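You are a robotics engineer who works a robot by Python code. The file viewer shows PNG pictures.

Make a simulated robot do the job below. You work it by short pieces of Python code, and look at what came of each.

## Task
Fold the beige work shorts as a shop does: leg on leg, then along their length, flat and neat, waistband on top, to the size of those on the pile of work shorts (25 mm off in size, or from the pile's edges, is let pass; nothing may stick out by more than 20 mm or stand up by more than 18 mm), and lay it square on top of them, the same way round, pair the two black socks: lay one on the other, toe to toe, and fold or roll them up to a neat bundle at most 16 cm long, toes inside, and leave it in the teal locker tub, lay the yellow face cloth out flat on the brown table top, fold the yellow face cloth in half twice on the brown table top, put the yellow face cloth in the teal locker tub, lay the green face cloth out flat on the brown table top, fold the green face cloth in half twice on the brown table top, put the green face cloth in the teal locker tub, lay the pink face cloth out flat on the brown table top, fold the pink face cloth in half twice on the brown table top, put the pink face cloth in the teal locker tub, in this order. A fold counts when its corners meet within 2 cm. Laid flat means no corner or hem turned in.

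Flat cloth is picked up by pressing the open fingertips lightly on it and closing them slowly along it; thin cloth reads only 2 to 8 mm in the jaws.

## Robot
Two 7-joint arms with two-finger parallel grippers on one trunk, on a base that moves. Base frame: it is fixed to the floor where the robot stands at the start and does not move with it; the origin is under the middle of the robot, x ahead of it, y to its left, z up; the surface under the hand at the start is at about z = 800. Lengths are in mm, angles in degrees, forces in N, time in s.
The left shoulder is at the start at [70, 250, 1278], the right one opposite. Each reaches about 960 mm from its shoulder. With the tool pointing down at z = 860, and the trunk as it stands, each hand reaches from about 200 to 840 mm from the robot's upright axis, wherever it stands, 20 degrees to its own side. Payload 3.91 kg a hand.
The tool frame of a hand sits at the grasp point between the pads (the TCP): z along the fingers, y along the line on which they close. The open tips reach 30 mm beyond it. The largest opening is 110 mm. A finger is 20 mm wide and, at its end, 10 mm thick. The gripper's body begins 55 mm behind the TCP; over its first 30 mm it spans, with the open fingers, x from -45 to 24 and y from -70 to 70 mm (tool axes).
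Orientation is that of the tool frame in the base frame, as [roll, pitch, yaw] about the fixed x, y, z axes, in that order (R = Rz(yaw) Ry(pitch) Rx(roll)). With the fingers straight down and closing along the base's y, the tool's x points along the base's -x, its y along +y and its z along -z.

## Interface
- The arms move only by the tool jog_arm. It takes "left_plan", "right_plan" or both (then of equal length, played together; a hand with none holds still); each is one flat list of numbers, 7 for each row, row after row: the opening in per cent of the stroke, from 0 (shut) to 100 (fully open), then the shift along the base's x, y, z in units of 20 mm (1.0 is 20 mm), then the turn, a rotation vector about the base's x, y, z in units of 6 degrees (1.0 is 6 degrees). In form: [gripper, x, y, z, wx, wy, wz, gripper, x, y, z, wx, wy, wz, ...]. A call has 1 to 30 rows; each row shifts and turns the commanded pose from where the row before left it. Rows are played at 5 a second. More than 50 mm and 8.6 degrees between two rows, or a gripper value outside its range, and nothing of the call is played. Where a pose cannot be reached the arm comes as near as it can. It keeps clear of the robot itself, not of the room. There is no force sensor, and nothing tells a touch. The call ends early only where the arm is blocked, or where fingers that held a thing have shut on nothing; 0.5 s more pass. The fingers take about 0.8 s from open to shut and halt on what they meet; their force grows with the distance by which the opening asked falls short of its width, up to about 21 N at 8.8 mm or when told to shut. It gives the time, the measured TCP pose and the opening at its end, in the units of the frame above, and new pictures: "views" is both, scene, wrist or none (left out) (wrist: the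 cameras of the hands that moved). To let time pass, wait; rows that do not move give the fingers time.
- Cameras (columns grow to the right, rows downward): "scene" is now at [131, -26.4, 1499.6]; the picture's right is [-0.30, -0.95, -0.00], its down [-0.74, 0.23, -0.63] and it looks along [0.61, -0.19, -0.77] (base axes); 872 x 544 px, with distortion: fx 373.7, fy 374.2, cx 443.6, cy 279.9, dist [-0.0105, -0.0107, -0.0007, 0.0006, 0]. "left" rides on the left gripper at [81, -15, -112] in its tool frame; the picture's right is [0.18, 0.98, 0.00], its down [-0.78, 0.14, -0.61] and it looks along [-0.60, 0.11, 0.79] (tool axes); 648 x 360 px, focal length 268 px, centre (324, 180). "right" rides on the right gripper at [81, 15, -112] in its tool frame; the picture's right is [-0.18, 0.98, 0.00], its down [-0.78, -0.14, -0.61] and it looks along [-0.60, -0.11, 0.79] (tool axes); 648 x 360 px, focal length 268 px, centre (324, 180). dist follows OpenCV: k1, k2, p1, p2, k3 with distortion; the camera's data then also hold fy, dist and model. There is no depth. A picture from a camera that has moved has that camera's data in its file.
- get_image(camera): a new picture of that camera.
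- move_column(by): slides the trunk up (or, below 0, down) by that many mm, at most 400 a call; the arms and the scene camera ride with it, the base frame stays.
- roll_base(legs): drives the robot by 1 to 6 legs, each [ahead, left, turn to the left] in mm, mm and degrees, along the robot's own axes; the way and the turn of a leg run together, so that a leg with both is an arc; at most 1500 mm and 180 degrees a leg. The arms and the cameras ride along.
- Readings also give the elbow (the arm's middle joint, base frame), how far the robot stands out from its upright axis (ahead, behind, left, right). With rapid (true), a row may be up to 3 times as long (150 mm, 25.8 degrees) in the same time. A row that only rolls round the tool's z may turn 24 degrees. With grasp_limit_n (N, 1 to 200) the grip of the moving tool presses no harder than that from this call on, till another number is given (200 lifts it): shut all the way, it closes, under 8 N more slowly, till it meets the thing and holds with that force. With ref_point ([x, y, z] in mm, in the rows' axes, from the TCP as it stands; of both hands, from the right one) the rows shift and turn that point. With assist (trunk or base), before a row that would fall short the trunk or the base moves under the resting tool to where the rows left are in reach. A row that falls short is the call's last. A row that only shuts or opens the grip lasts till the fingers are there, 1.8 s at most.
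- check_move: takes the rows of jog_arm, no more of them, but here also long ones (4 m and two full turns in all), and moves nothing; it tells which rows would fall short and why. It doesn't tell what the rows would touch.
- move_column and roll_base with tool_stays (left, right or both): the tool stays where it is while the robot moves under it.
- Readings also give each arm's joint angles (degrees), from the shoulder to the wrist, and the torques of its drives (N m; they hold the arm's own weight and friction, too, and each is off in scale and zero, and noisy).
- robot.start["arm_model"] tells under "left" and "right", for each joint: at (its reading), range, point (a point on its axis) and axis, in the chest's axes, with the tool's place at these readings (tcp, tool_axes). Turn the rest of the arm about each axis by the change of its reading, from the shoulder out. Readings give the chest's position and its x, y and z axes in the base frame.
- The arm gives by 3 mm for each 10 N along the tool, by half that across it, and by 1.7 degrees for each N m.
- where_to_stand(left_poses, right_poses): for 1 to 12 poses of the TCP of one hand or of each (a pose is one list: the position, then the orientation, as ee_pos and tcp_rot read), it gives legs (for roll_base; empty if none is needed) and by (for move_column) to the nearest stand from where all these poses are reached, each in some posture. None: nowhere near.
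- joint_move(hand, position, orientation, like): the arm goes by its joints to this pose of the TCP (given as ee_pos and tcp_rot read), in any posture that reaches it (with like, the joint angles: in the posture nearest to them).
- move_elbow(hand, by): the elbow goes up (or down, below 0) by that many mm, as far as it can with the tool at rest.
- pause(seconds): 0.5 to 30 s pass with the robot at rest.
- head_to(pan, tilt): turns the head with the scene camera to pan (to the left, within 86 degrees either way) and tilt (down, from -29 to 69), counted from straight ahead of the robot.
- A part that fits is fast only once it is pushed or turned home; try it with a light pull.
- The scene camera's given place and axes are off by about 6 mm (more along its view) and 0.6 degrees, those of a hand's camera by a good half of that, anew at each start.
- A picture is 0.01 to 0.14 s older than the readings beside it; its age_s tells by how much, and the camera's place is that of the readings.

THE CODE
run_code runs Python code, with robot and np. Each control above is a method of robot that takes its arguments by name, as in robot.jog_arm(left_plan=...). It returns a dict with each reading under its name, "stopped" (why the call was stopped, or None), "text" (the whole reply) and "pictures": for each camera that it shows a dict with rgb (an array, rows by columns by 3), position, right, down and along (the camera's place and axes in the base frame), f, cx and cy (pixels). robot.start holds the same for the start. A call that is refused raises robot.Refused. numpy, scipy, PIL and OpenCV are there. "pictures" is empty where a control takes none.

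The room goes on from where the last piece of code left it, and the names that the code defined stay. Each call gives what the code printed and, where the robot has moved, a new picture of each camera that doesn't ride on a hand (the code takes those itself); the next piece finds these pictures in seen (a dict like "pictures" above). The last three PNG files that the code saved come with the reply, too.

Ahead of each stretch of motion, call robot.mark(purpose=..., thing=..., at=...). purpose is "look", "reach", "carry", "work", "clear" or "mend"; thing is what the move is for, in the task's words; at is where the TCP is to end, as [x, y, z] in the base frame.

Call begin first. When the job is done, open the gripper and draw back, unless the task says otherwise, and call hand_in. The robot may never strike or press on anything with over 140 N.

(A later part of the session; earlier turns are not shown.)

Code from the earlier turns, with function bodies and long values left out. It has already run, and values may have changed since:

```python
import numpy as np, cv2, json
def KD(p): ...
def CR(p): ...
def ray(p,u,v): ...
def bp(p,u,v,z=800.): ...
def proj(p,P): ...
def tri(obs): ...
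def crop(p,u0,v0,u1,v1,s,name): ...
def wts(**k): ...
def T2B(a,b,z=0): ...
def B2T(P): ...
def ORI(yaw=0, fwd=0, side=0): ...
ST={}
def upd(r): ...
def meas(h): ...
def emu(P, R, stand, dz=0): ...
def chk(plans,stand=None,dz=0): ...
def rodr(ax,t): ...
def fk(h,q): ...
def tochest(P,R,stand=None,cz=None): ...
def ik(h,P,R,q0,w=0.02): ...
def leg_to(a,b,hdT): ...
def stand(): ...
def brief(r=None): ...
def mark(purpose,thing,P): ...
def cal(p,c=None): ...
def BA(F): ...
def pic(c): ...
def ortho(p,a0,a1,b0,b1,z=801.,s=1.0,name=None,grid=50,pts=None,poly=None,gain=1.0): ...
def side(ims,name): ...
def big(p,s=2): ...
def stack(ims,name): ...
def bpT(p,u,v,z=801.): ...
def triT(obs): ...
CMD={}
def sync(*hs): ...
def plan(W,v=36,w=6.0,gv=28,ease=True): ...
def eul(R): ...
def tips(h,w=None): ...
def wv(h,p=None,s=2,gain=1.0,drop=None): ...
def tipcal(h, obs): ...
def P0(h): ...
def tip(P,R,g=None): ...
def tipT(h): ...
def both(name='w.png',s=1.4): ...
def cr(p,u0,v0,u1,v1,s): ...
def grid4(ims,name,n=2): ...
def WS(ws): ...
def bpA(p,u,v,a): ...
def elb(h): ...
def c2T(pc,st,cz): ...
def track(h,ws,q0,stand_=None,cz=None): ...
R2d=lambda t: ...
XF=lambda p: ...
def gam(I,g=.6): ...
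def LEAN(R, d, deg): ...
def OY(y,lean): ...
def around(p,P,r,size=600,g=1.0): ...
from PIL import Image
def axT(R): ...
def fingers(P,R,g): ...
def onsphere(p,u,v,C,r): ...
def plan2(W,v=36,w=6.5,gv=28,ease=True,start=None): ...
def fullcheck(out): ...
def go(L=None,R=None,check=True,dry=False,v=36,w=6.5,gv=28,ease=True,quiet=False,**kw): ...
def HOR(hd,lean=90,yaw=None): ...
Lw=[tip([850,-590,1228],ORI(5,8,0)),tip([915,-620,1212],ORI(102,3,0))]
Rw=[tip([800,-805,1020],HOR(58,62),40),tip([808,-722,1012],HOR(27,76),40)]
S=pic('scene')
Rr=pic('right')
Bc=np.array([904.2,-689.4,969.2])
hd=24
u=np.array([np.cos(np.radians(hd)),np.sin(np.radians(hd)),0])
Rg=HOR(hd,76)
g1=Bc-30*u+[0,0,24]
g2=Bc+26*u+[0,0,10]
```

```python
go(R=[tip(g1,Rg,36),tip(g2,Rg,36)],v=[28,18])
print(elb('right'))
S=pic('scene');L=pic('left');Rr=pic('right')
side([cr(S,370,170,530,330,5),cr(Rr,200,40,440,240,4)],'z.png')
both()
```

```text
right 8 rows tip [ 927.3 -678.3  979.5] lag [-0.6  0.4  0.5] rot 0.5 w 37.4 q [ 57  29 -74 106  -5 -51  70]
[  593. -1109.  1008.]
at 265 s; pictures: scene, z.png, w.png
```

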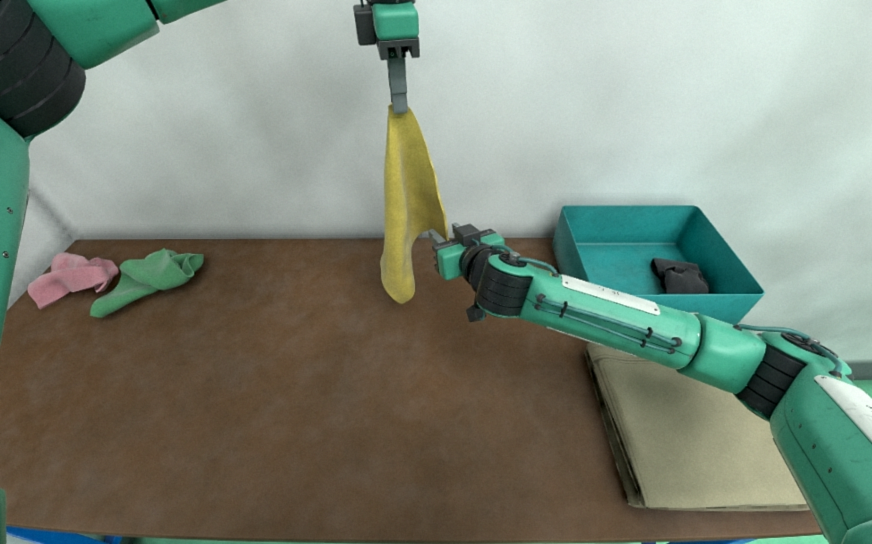

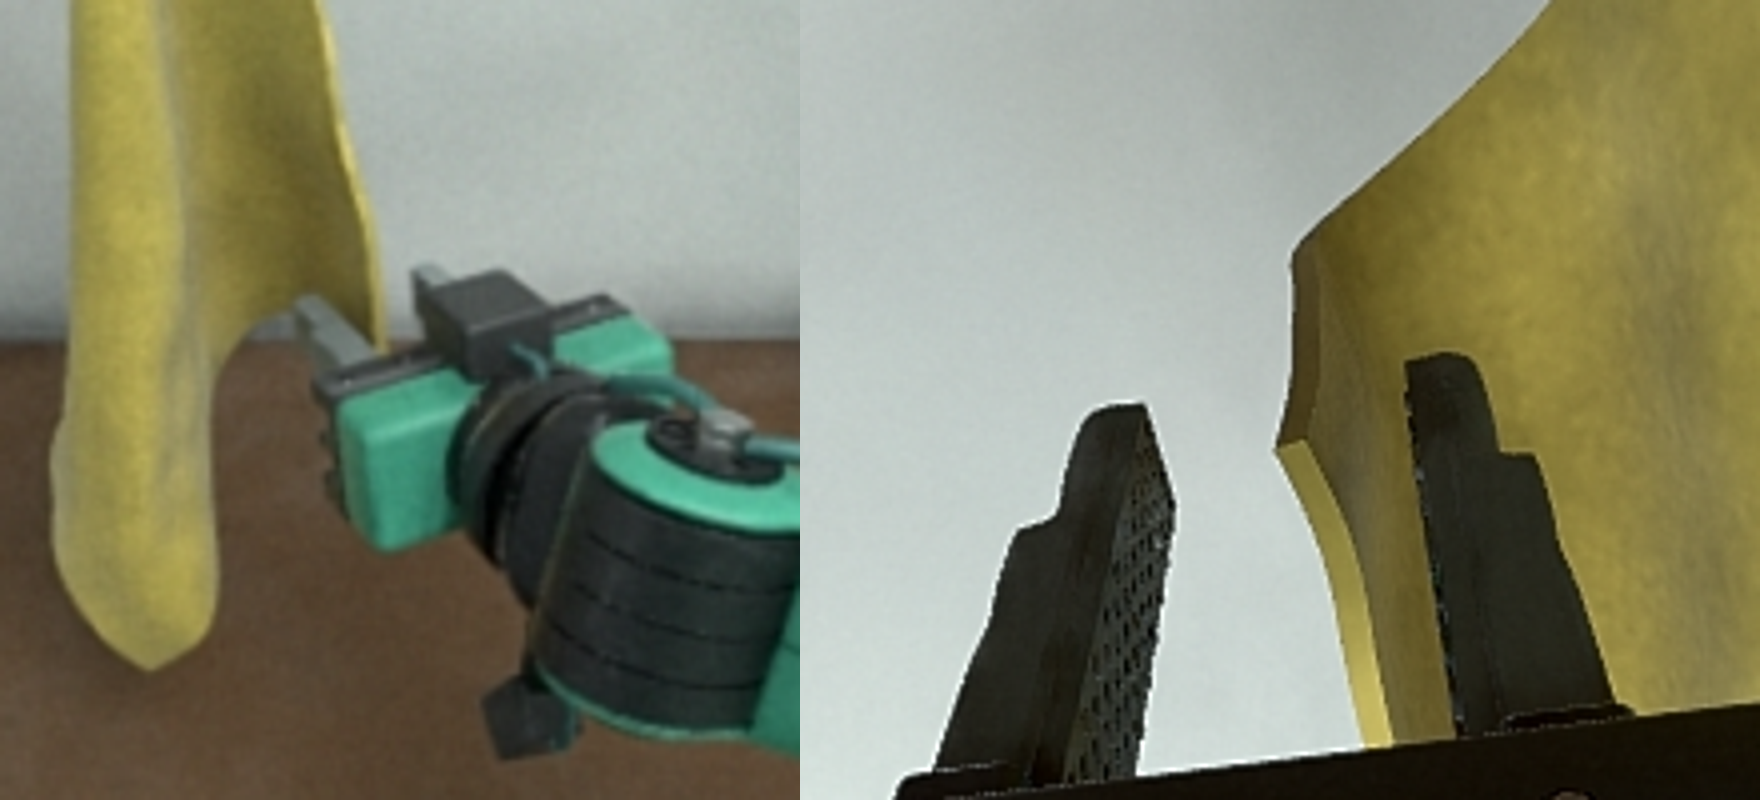

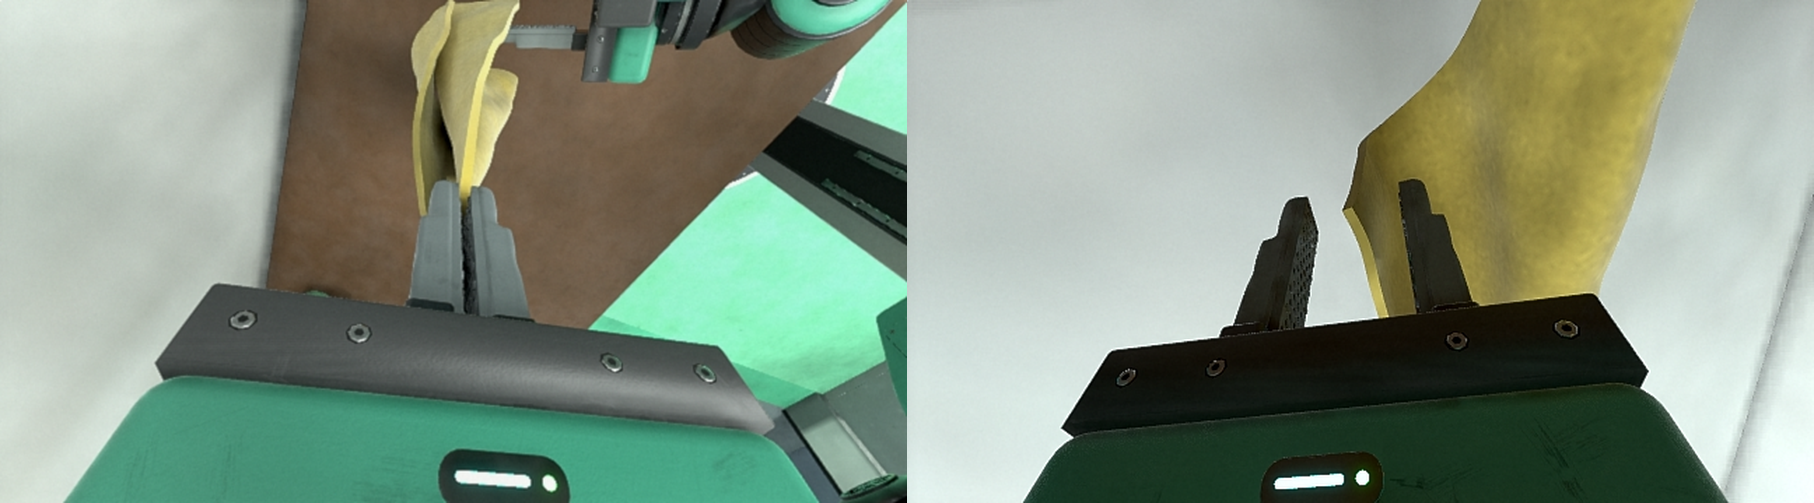

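```python
go(R=[tip(g2+3*u+[0,0,1],Rg,14),(None,None,0)],gv=12,ease=False)
Lw=[tip([930,-595,1165],ORI(95,8,-12)),tip([950,-567,1095],ORI(90,15,-25))]
Rw=[tip([938,-757,1022],LEAN(ORI(58,0),(np.cos(np.radians(15)),np.sin(np.radians(15))),42)),tip([950,-793,1095],ORI(90,15,5))]
track('right',WS(Rw),np.array(ST['right_joint angles']))
track('left',WS(Lw),np.array(ST['left_joint angles']))
go(L=Lw,R=Rw,dry=True)
Rr=pic('right');side([cr(Rr,200,40,440,240,4)],'z.png')
```

```text
right 3 rows tip [ 930.1 -677.3  980.9] lag [-0.5  0.2  0.7] rot 0.3 w 3.1 q [ 57  29 -74 106  -5 -51  70]
right [ 919. -762. 1044.] q [ 78.  32. -77. 101.  48. -72.  12.] err 0.0 elbowT [  634. -1125.  1136.]
right [ 942. -796. 1124.] q [ 89.  25. -72.  79.  76. -94. -38.] err 0.0 elbowT [  662. -1081.  1201.]
left [ 926. -589. 1194.] q [109.  24. -95.  73. 107. -84. 145.] err 0.0 elbowT [ 647. -284. 1322.]
left [ 942. -555. 1121.] q [100.  35. -93.  82. 103. -65. 140.] err 0.0 elbowT [ 629. -218. 1260.]
16 rows; CHECK: every row is in reach
at 266 s; pictures: scene, z.png
```

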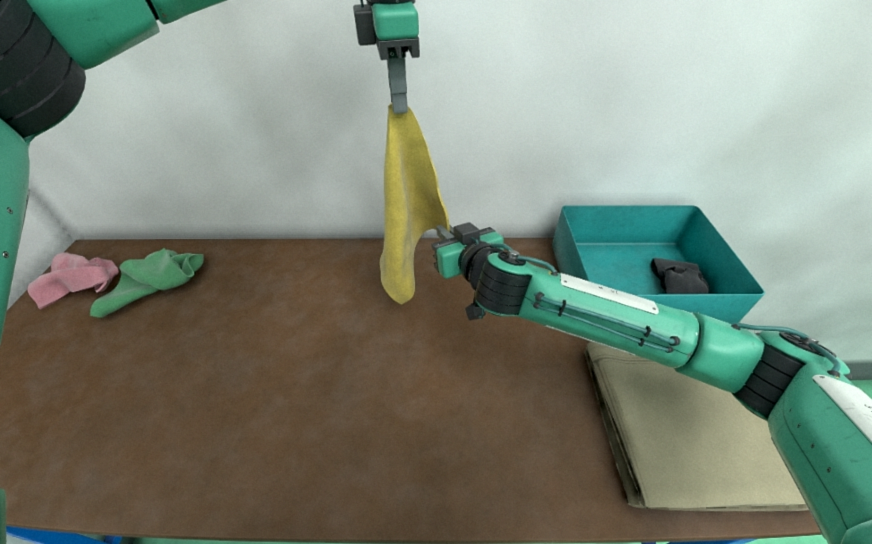

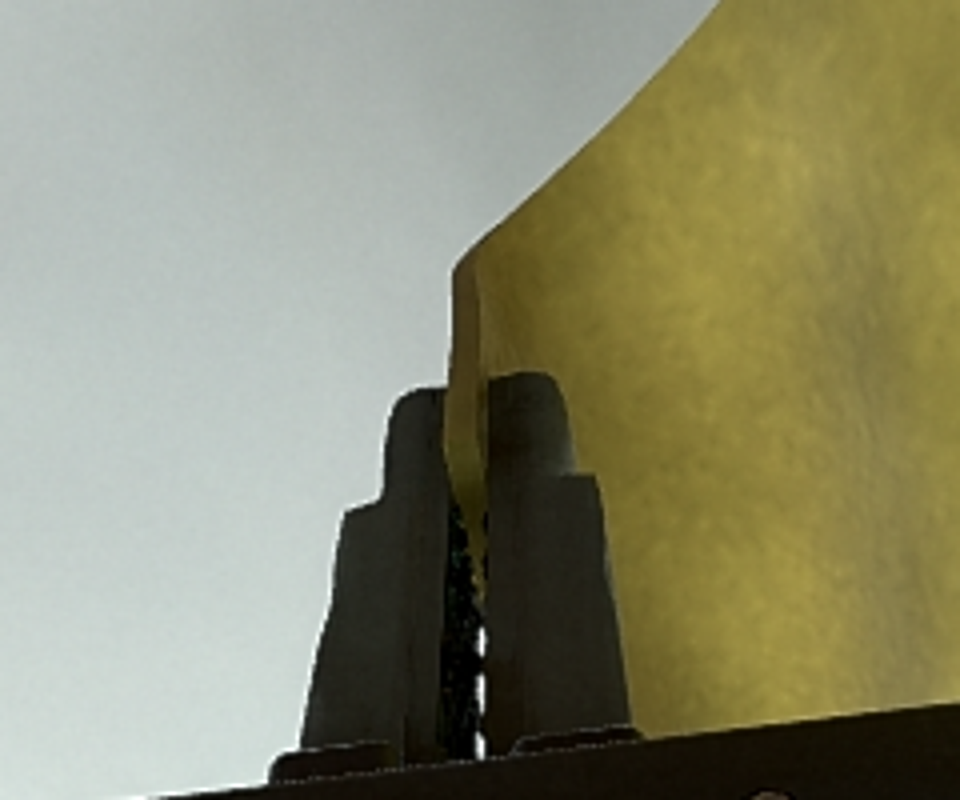

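```python
mark('work','yellow face cloth',T2B(*Rw[-1][0]))
go(L=Lw,R=Rw)
S=pic('scene');L=pic('left');Rr=pic('right')
side([cr(S,280,60,600,360,4)],'z.png')
both()
```

```text
left 16 rows tip [ 950.3 -565.2 1094.7] lag [ 0.1  1.6 -0.3] rot 0.4 w 2.7 q [100  36 -93  84 102 -65 141]
right 16 rows tip [ 949.2 -792.7 1095.6] lag [-0.9  0.4  0.5] rot 0.2 w 3.1 q [ 99  27 -87  80  87 -85 -36]
at 271 s; pictures: scene, z.png, w.png
```

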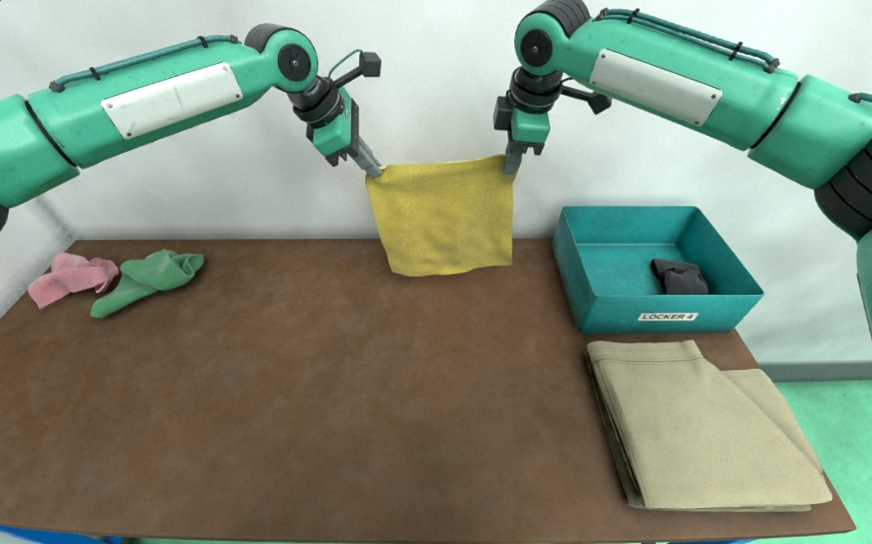

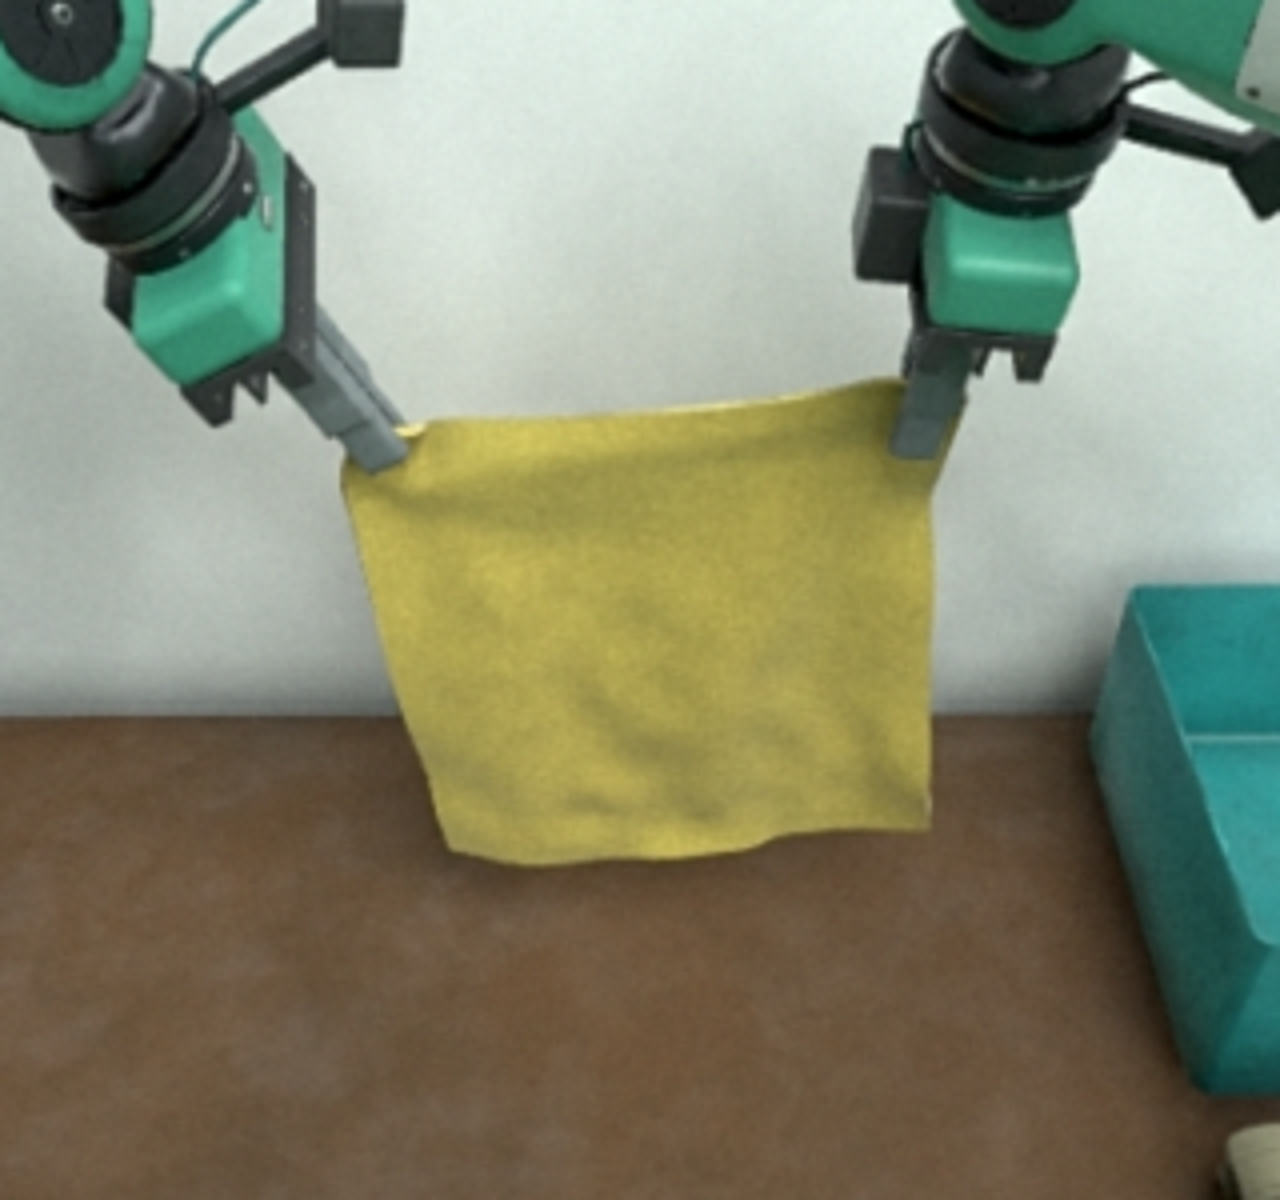

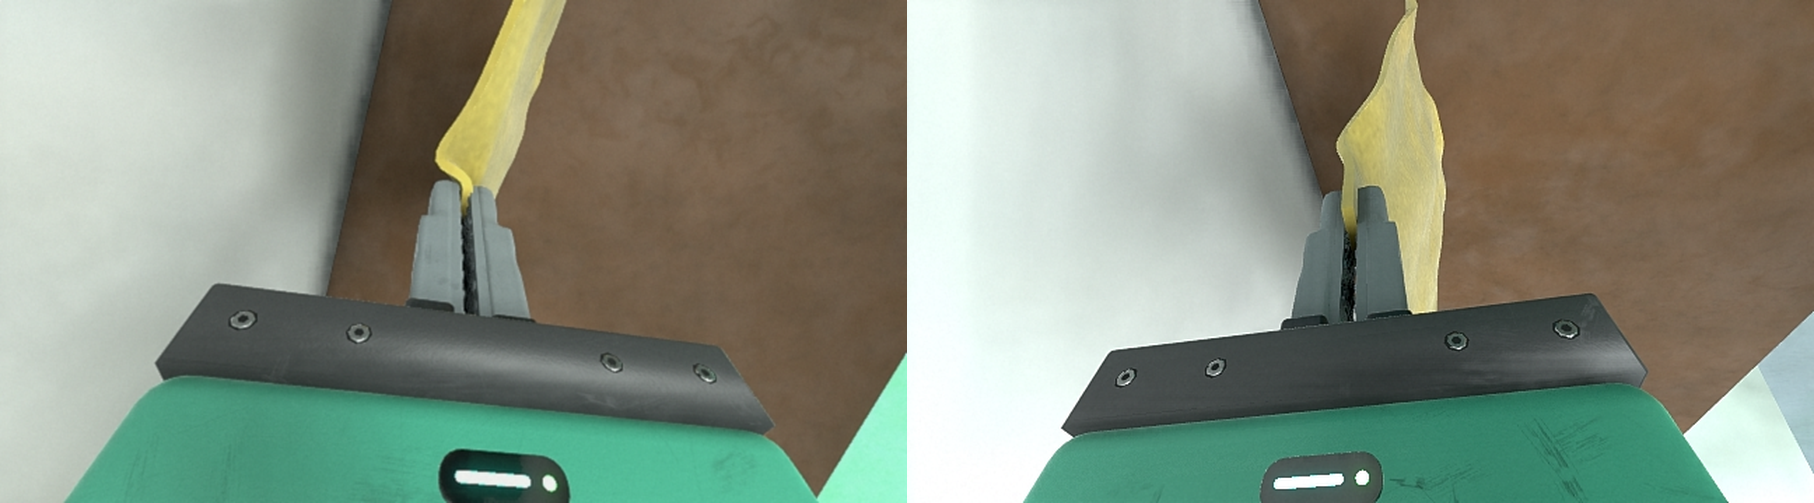

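```python
for uv in [(280+450/4,60+850/4),(280+930/4,60+828/4),(280+650/4,60+860/4),(280+965/4,60+385/4),(280+345/4,60+470/4)]:
    print(bpA(S,*uv,952))
def laypath(aL,bL,bR,z0,zend,aend,RLf,RRf,n=4):
    pass
Lw=[tip([950,-563,1062],ORI(90,20,-28)),tip([880,-563,985],ORI(90,30,-28)),tip([790,-563,895],ORI(90,42,-28)),tip([725,-563,835],ORI(90,50,-28)),tip([690,-563,813],ORI(90,52,-28))]
Rw=[tip([955,-795,1055],ORI(90,20,5)),tip([888,-795,980],ORI(90,30,5)),tip([799,-795,892],ORI(90,42,5)),tip([735,-795,833],ORI(90,50,5)),tip([700,-795,811],ORI(90,52,5))]
track('left',WS(Lw),np.array(ST['left_joint angles']));track('right',WS(Rw),np.array(ST['right_joint angles']))
go(L=Lw,R=Rw,dry=True,v=26)
def lowest(w,h):
    P,R=np.array(w[0]),w[1]; x,y,z=axT(R); pts=[]
    for sx in(-45,24):
        for sy in(-62,62): pts.append(('body',P+sx*x+sy*y-55*z))
    for sx in(-10,10):
        for sy in(-12,12): pts.append(('tip',P+sx*x+sy*y+30*z))
    for dx in (-15,20):
        for dy in (-22,22): pts.append(('cam',P+(81+dx)*x+((-15 if h=='left' else 15)+dy)*y-105*z))
    return {k:round(min(p[2] for n,p in pts if n==k),1) for k in('body','tip','cam')}
print(lowest(Lw[-1],'left'),lowest(Rw[-1],'right'))
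print(axT(Lw[-1][1]))
```

```text
[ 952.  -567.4  846. ]
[ 952.  -830.3  861.1]
[ 952.  -677.7  837.4]
[ 952.  -811.9 1120.1]
[ 952.  -545.6 1081.6]
left [ 940. -550. 1087.] q [ 97.  38. -94.  88.  97. -56. 144.] err 0.0 elbowT [ 619. -198. 1240.]
left [ 865. -551. 1008.] q [ 87.  46. -94. 109.  66. -49. 169.] err 0.0 elbowT [ 585. -154. 1187.]
left [ 770. -553.  915.] q [ 34.  44. -54. 125.  24. -65. 169.] err 0.0 elbowT [ 475. -166.  961.]
left [ 702. -554.  852.] q [ 10.  39. -47. 130.  -2. -60. 169.] err 0.0 elbowT [ 365. -187.  891.]
left [ 666. -554.  829.] q [  0.  38. -45. 131. -11. -57. 169.] err 0.0 elbowT [ 311. -196.  876.]
right [ 945. -797. 1083.] q [ 95.  29. -89.  83.  81. -78. -33.] err 0.0 elbowT [  650. -1103.  1237.]
right [ 873. -797. 1006.] q [ 88.  36. -93. 105.  60. -72. -15.] err 0.0 elbowT [  626. -1149.  1193.]
right [ 779. -797.  914.] q [ 75.  40. -99. 122.  28. -76.   5.] err 0.0 elbowT [  599. -1170.  1119.]
right [ 712. -797.  852.] q [  64.   39. -106.  127.    3.  -83.   16.] err 0.0 elbowT [  579. -1168.  1060.]
right [ 676. -797.  829.] q [  60.   39. -109.  129.   -5.  -87.   19.] err 0.0 elbowT [  568. -1164.  1035.]
20 rows; CHECK: every row is in reach
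{'body': np.float64(794.9), 'tip': np.float64(800.0), 'cam': np.float64(912.5)} {'body': np.float64(812.4), 'tip': np.float64(800.7), 'cam': np.float64(855.9)}
[array([ 7.96072761e-17, -8.82947593e-01,  4.69471563e-01]), array([-0.61566148, -0.36994864, -0.6957722 ]), array([ 0.78801075, -0.28903555, -0.54359682])]
at 272 s; pictures: scene
```

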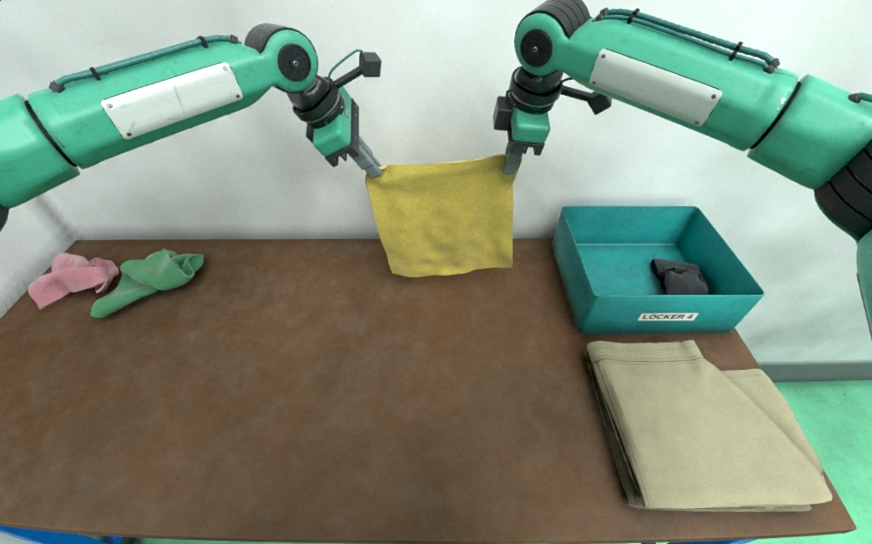

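```python
def FL(yaw,side,fwd): return LEAN(ORI(yaw,0,side),(1,0),fwd)
for sd in (-25,-15):
    Lw=[tip([955,-563,1062],FL(90,sd,18)),tip([885,-563,987],FL(90,sd,28)),tip([795,-563,897],FL(90,sd,38)),tip([732,-563,838],FL(90,sd,44)),tip([695,-563,813],FL(90,sd,46))]
    track('left',WS(Lw),np.array(ST['left_joint angles']))
    print(lowest(Lw[-1],'left'))
Rw=[tip([958,-796,1055],FL(90,5,18)),tip([892,-796,982],FL(90,5,28)),tip([803,-796,894],FL(90,5,38)),tip([741,-796,836],FL(90,5,44)),tip([704,-796,811],FL(90,5,46))]
print(lowest(Rw[-1],'right'))
go(L=Lw,R=Rw,dry=True,v=26)
```

```text
left [ 947. -550. 1088.] q [ 97.  36. -94.  83. 101. -61. 132.] err 0.0 elbowT [ 628. -212. 1241.]
left [ 872. -550. 1011.] q [ 90.  45. -96. 105.  76. -49. 149.] err 0.0 elbowT [ 591. -161. 1201.]
left [ 778. -550.  918.] q [ 71.  52. -93. 122.  37. -48. 169.] err 0.0 elbowT [ 544. -128. 1117.]
left [ 713. -550.  858.] q [ 44.  53. -79. 128.  14. -51. 169.] err 0.0 elbowT [ 475. -121. 1021.]
left [ 675. -550.  832.] q [ 32.  53. -75. 130.   3. -51. 169.] err 0.0 elbowT [ 435. -120.  989.]
{'body': np.float64(808.7), 'tip': np.float64(801.4), 'cam': np.float64(912.3)}
left [ 946. -555. 1090.] q [101.  32. -98.  83.  95. -66. 139.] err 0.0 elbowT [ 638. -234. 1266.]
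left [ 871. -555. 1013.] q [  95.   41. -101.  105.   71.  -57.  158.] err 0.0 elbowT [ 610. -184. 1225.]
left [ 777. -555.  920.] q [ 65.  47. -85. 123.  34. -65. 169.] err 0.0 elbowT [ 557. -152. 1082.]
left [ 712. -555.  859.] q [ 42.  47. -76. 129.  11. -68. 169.] err 0.0 elbowT [ 488. -148.  993.]
left [ 674. -555.  833.] q [ 31.  47. -74. 131.   0. -68. 169.] err 0.0 elbowT [ 448. -148.  962.]
{'body': np.float64(817.3), 'tip': np.float64(802.6), 'cam': np.float64(910.4)}
{'body': np.float64(823.8), 'tip': np.float64(801.8), 'cam': np.float64(871.7)}
19 rows; CHECK: every row is in reach
at 272 s; pictures: scene
```

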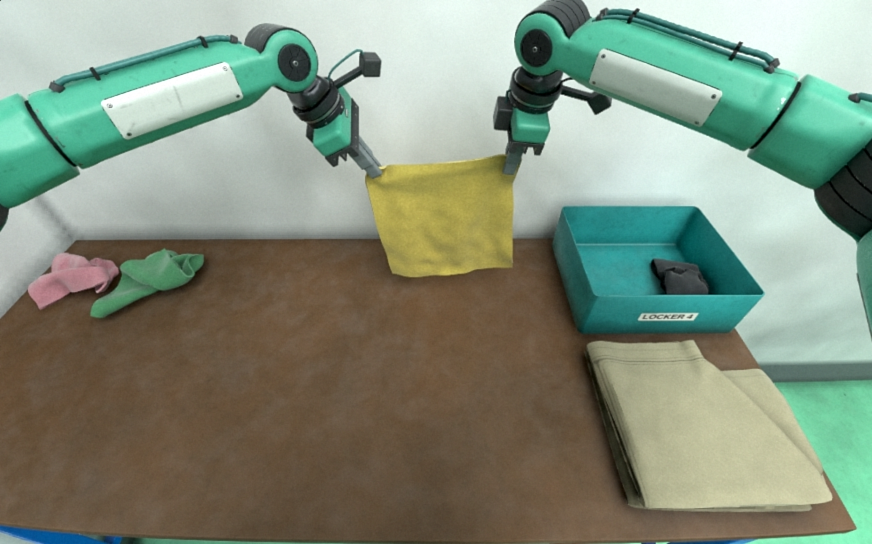

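```python
sd=-22
Lw=[tip([950,-563,1066],FL(90,sd,18)),tip([880,-563,997],FL(90,sd,28)),tip([792,-563,905],FL(90,sd,38)),tip([730,-563,842],FL(90,sd,43)),tip([692,-563,815],FL(90,sd,44))]
Rw=[tip([953,-796,1057],FL(90,5,18)),tip([886,-796,989],FL(90,5,28)),tip([800,-796,899],FL(90,5,38)),tip([739,-796,838],FL(90,5,44)),tip([701,-796,812],FL(90,5,46))]
mark('work','yellow face cloth',T2B(*Rw[-1][0]))
go(L=Lw,R=Rw,v=26)
print(elb('left'),elb('right'))
S=pic('scene');L=pic('left');Rr=pic('right')
side([cr(S,280,230,600,470,4)],'z.png')
both()
```

```text
left 18 rows tip [ 691.3 -561.4  815.1] lag [-0.7  1.6  0.2] rot 0.2 w 2.7 q [ 28  52 -69 132   6 -58 165]
right 18 rows tip [ 700.3 -795.9  812.5] lag [-0.6  0.2  0.6] rot 0.3 w 3.1 q [  66   39 -112  130    5  -82   16]
[ 428. -129.  974.] [  583. -1169.  1067.]
at 276 s; pictures: scene, z.png, w.png
```

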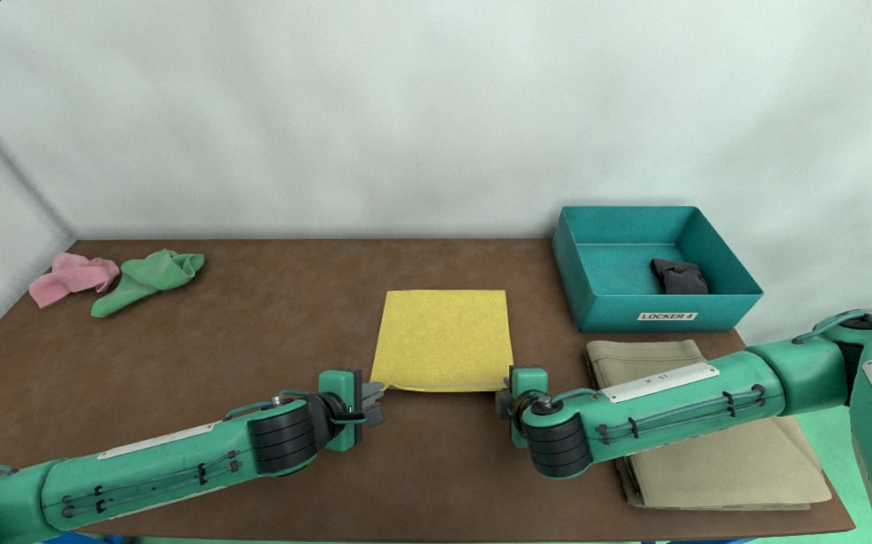

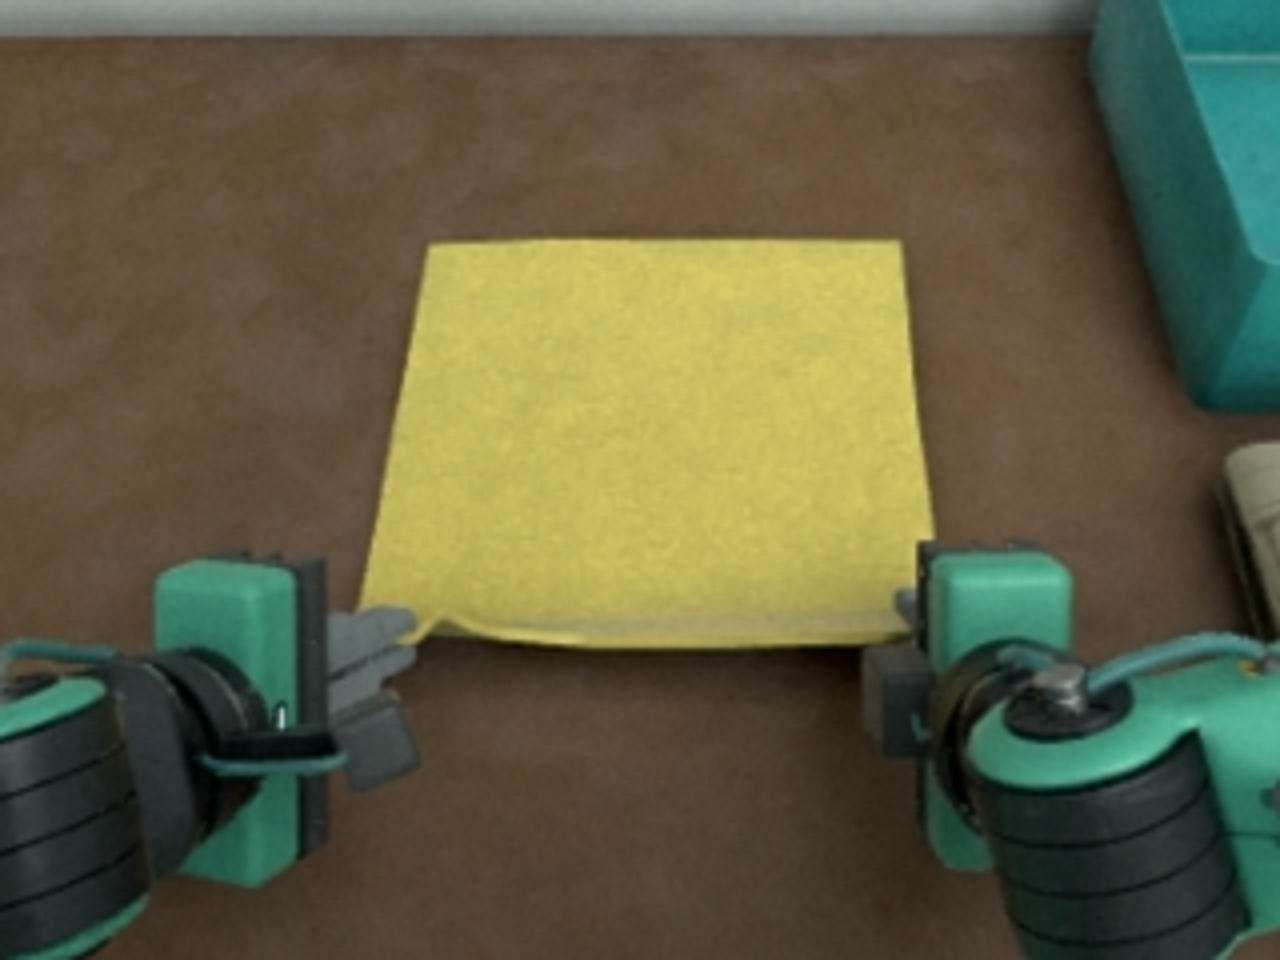

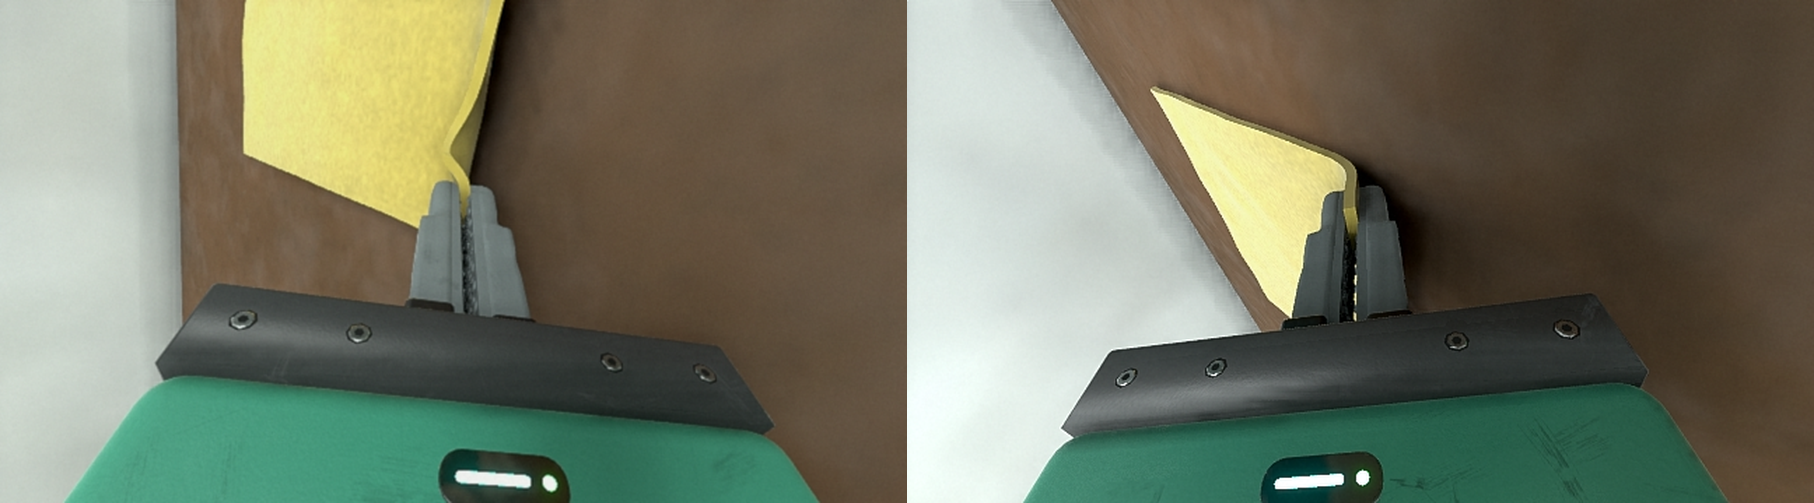

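```python
o=ortho(S,640,1000,-860,-500,804,2.5,'o.png',grid=20)
for uv in [(280+429/4,230+244/4),(280+901/4,230+241/4)]: print(bpT(S,*uv,804))
RL=CMD['left'][1];RR=CMD['right'][1]
Lw=[tip([698,-563,822],RL,24),tip([662,-552,826],RL,26),tip([690,-535,890],FL(70,-12,30),40),tip([810,-545,930],ORI(-10,10),40),tip([925,-565,880],ORI(-90,0),40)]
Rw=[tip([707,-796,820],RR,24),tip([664,-806,824],RR,26),tip([690,-820,890],FL(90,3,32),40),tip([810,-815,925],ORI(90,15),40),tip([925,-800,880],ORI(90,0),40)]
go(L=Lw,R=Rw,dry=True,v=[8,16,30,36,36],w=7.5,gv=12)
track('left',WS(Lw),np.array(ST['left_joint angles']))
```

```text
[ 934.3 -552.5  804. ]
[ 934.9 -819.3  804. ]
34 rows; CHECK: every row is in reach
left [ 679. -552.  842.] q [ 30.  51. -69. 131.   8. -58. 164.] err 0.0 elbowT [ 434. -131.  974.]
left [ 643. -541.  846.] q [ 26.  54. -70. 136.   4. -59. 167.] err 0.0 elbowT [ 411. -116.  981.]
left [ 675. -529.  915.] q [ 47.  50. -68. 137.  36. -81. 146.] err 0.0 elbowT [ 496. -133. 1023.]
left [ 805. -545.  960.] q [ 70.  35. -73. 106.  66. -95.  56.] err 0.0 elbowT [ 613. -215. 1091.]
left [ 925. -565.  910.] q [ 74.  21. -78.  70.  74. -90. -42.] err 0.0 elbowT [ 661. -305. 1103.]
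at 276 s; pictures: scene, o.png
```

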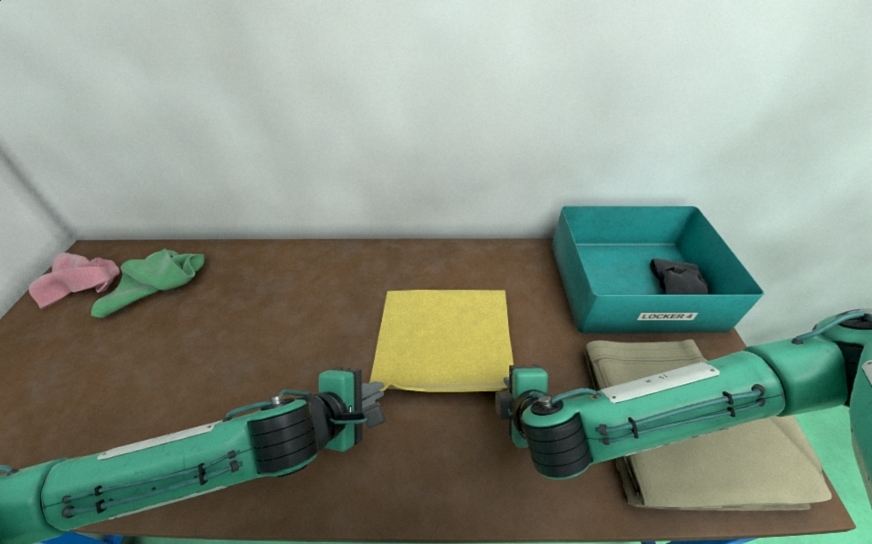

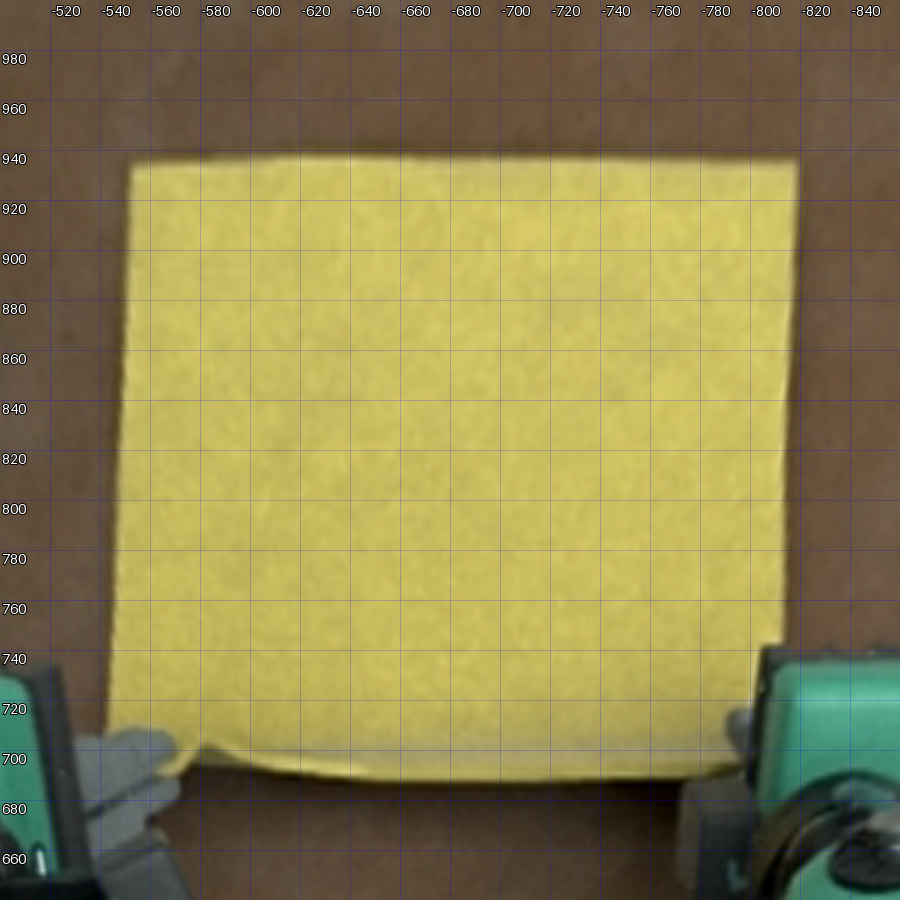

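```python
mark('clear','yellow face cloth',T2B(*Rw[2][0]))
go(L=Lw[:3],R=Rw[:3],v=[8,16,30],w=7.5,gv=12)
S=pic('scene');L=pic('left');Rr=pic('right')
o=ortho(S,620,980,-860,-500,804,2.5,'o.png',grid=20)
both()
```

```text
left 10 rows tip [ 689.5 -533.4  890.3] lag [-0.4  1.5  0.4] rot 0.2 w 41.0 q [ 34  46 -54 138  34 -87 138]
right 10 rows tip [ 689.  -820.9  891.5] lag [-1.  -0.9  1.5] rot 0.2 w 40.2 q [  78   45 -102  137   36  -83    8]
at 279 s; pictures: scene, o.png, w.png
```

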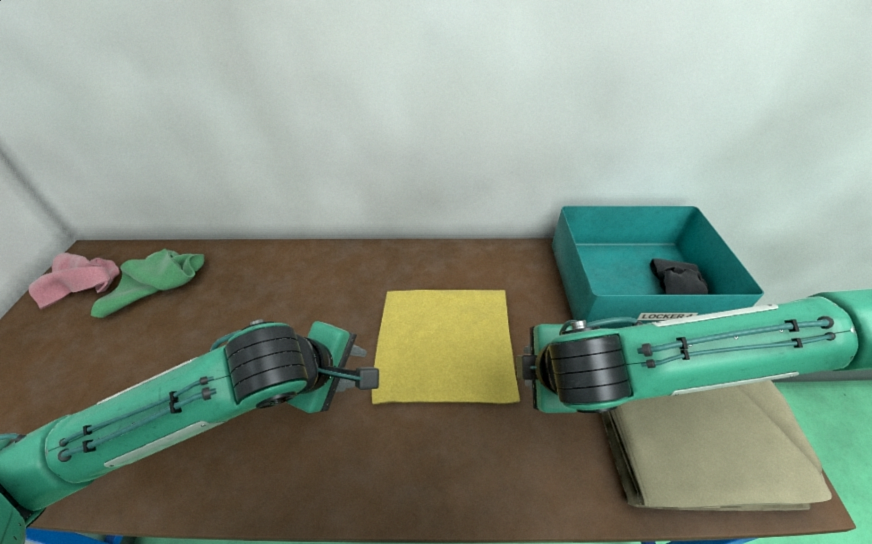

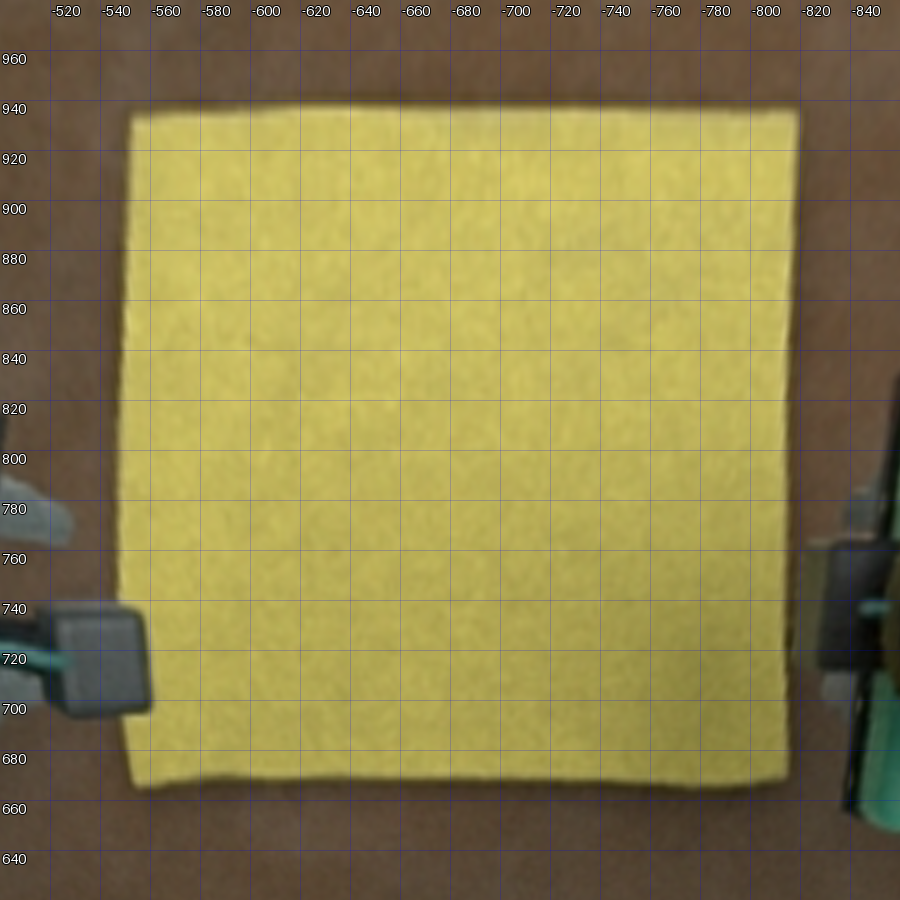

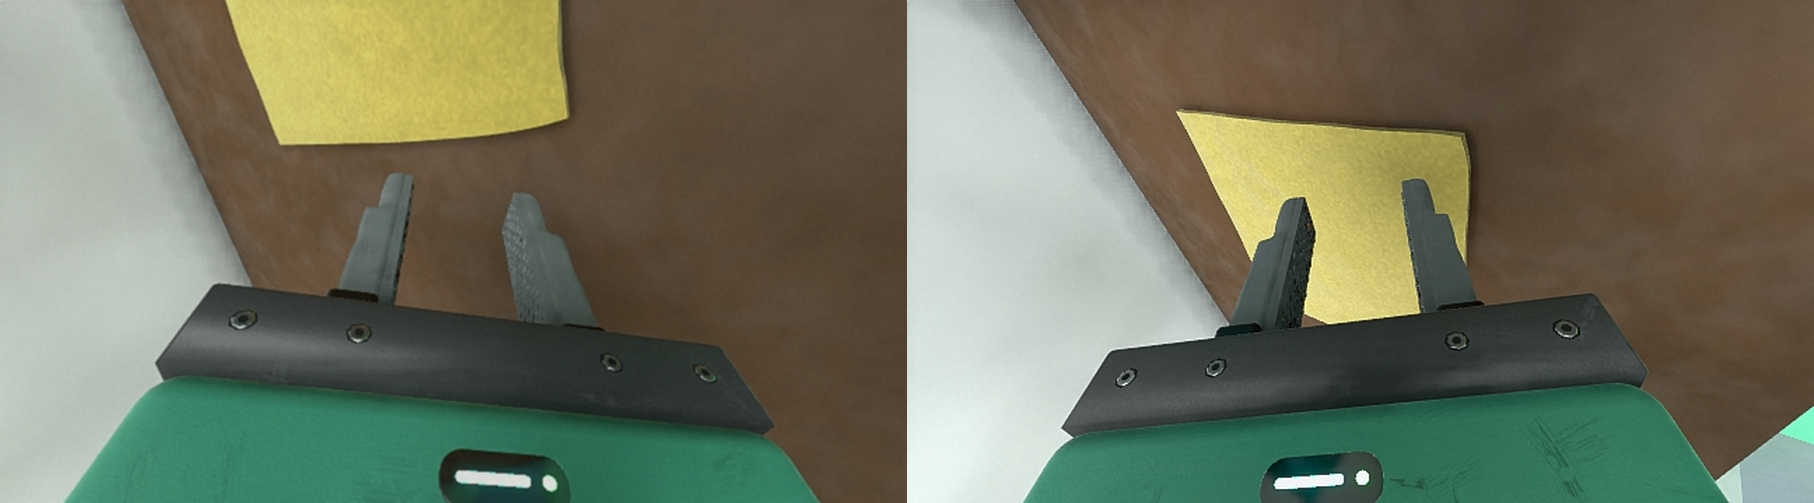

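```python
import cv2
def cmask(p,col):
    I=p['rgb'].astype(float); r,g,b=I[...,0],I[...,1],I[...,2]
    if col=='yellow': return ((g-b)>0.30*g)&(g>0.78*r)&(g>70)
    if col=='green': return (g>1.18*r)&(g>1.08*b)&(g>60)
    if col=='pink': return (r>1.18*g)&(b>0.95*g)&(r>95)
side([cr(L,180,70,240,130,8),cr(L,375,55,435,115,8),cr(Rr,165,50,225,110,8),cr(Rr,370,65,430,125,8)],'z.png')
```

```text
at 279 s; pictures: z.png
```

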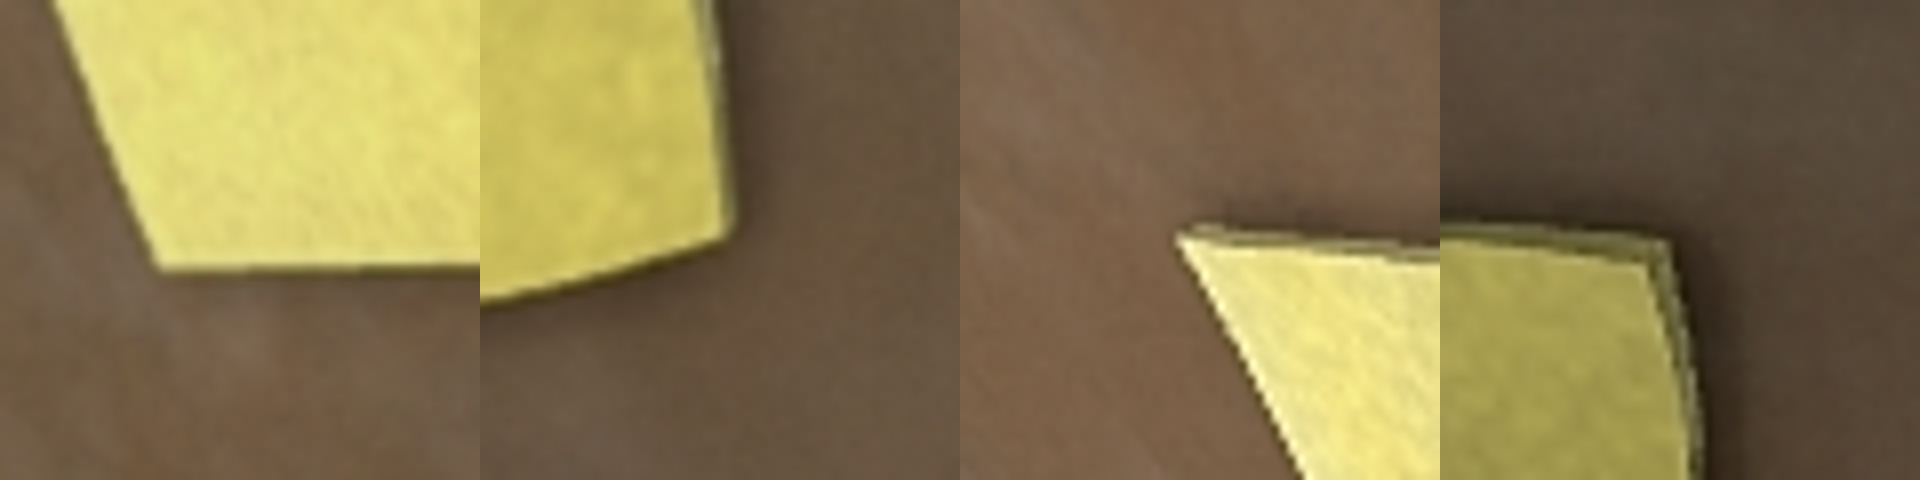

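```python
o_=-0.5
print('L far',bpT(L,180+160/8+o_,70+271/8+o_,805.5),'L near',bpT(L,375+(724-480)/8+o_,55+236/8+o_,805.5))
print('R far',bpT(Rr,165+(1177-960)/8+o_,50+237/8+o_,803.5),'R near',bpT(Rr,370+(1645-1440)/8+o_,65+265/8+o_,803.5))
Lw=[tip([800,-570,850],ORI(90,0),60),tip([800,-570,803],ORI(90,0),60),tip([830,-570,900],FL(90,0,18)),tip([860,-570,925],FL(90,0,35)),tip([800,-570,865],FL(90,0,44)),tip([740,-570,818],FL(90,0,45))]
track('left',WS(Lw),np.array(ST['left_joint angles']))
go(L=Lw,dry=True)
```

```text
L far [ 929.6 -551.   805.5] L near [ 667.8 -551.9  805.5]
R far [ 941.9 -818.2  803.5] R near [ 676.2 -812.8  803.5]
left [ 800. -570.  880.] q [  48.   22.  -52.   97.   52. -109.  144.] err 0.0 elbowT [ 581. -292.  959.]
left [ 800. -570.  833.] q [  45.   22.  -54.   94.   49. -104.  143.] err 0.0 elbowT [ 568. -292.  945.]
left [ 821. -570.  929.] q [  50.   25.  -53.  106.   41. -104.  146.] err 0.0 elbowT [ 584. -276.  972.]
left [ 843. -570.  950.] q [ 49.  27. -55. 110.  27. -95. 148.] err 0.0 elbowT [ 577. -261.  974.]
left [ 779. -570.  887.] q [ 39.  32. -62. 120.   9. -89. 156.] err 0.0 elbowT [ 520. -233.  936.]
left [ 719. -570.  839.] q [ 31.  34. -67. 124.  -1. -88. 161.] err 0.0 elbowT [ 478. -220.  914.]
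21 rows; CHECK: every row is in reach
at 279 s; pictures: scene
```

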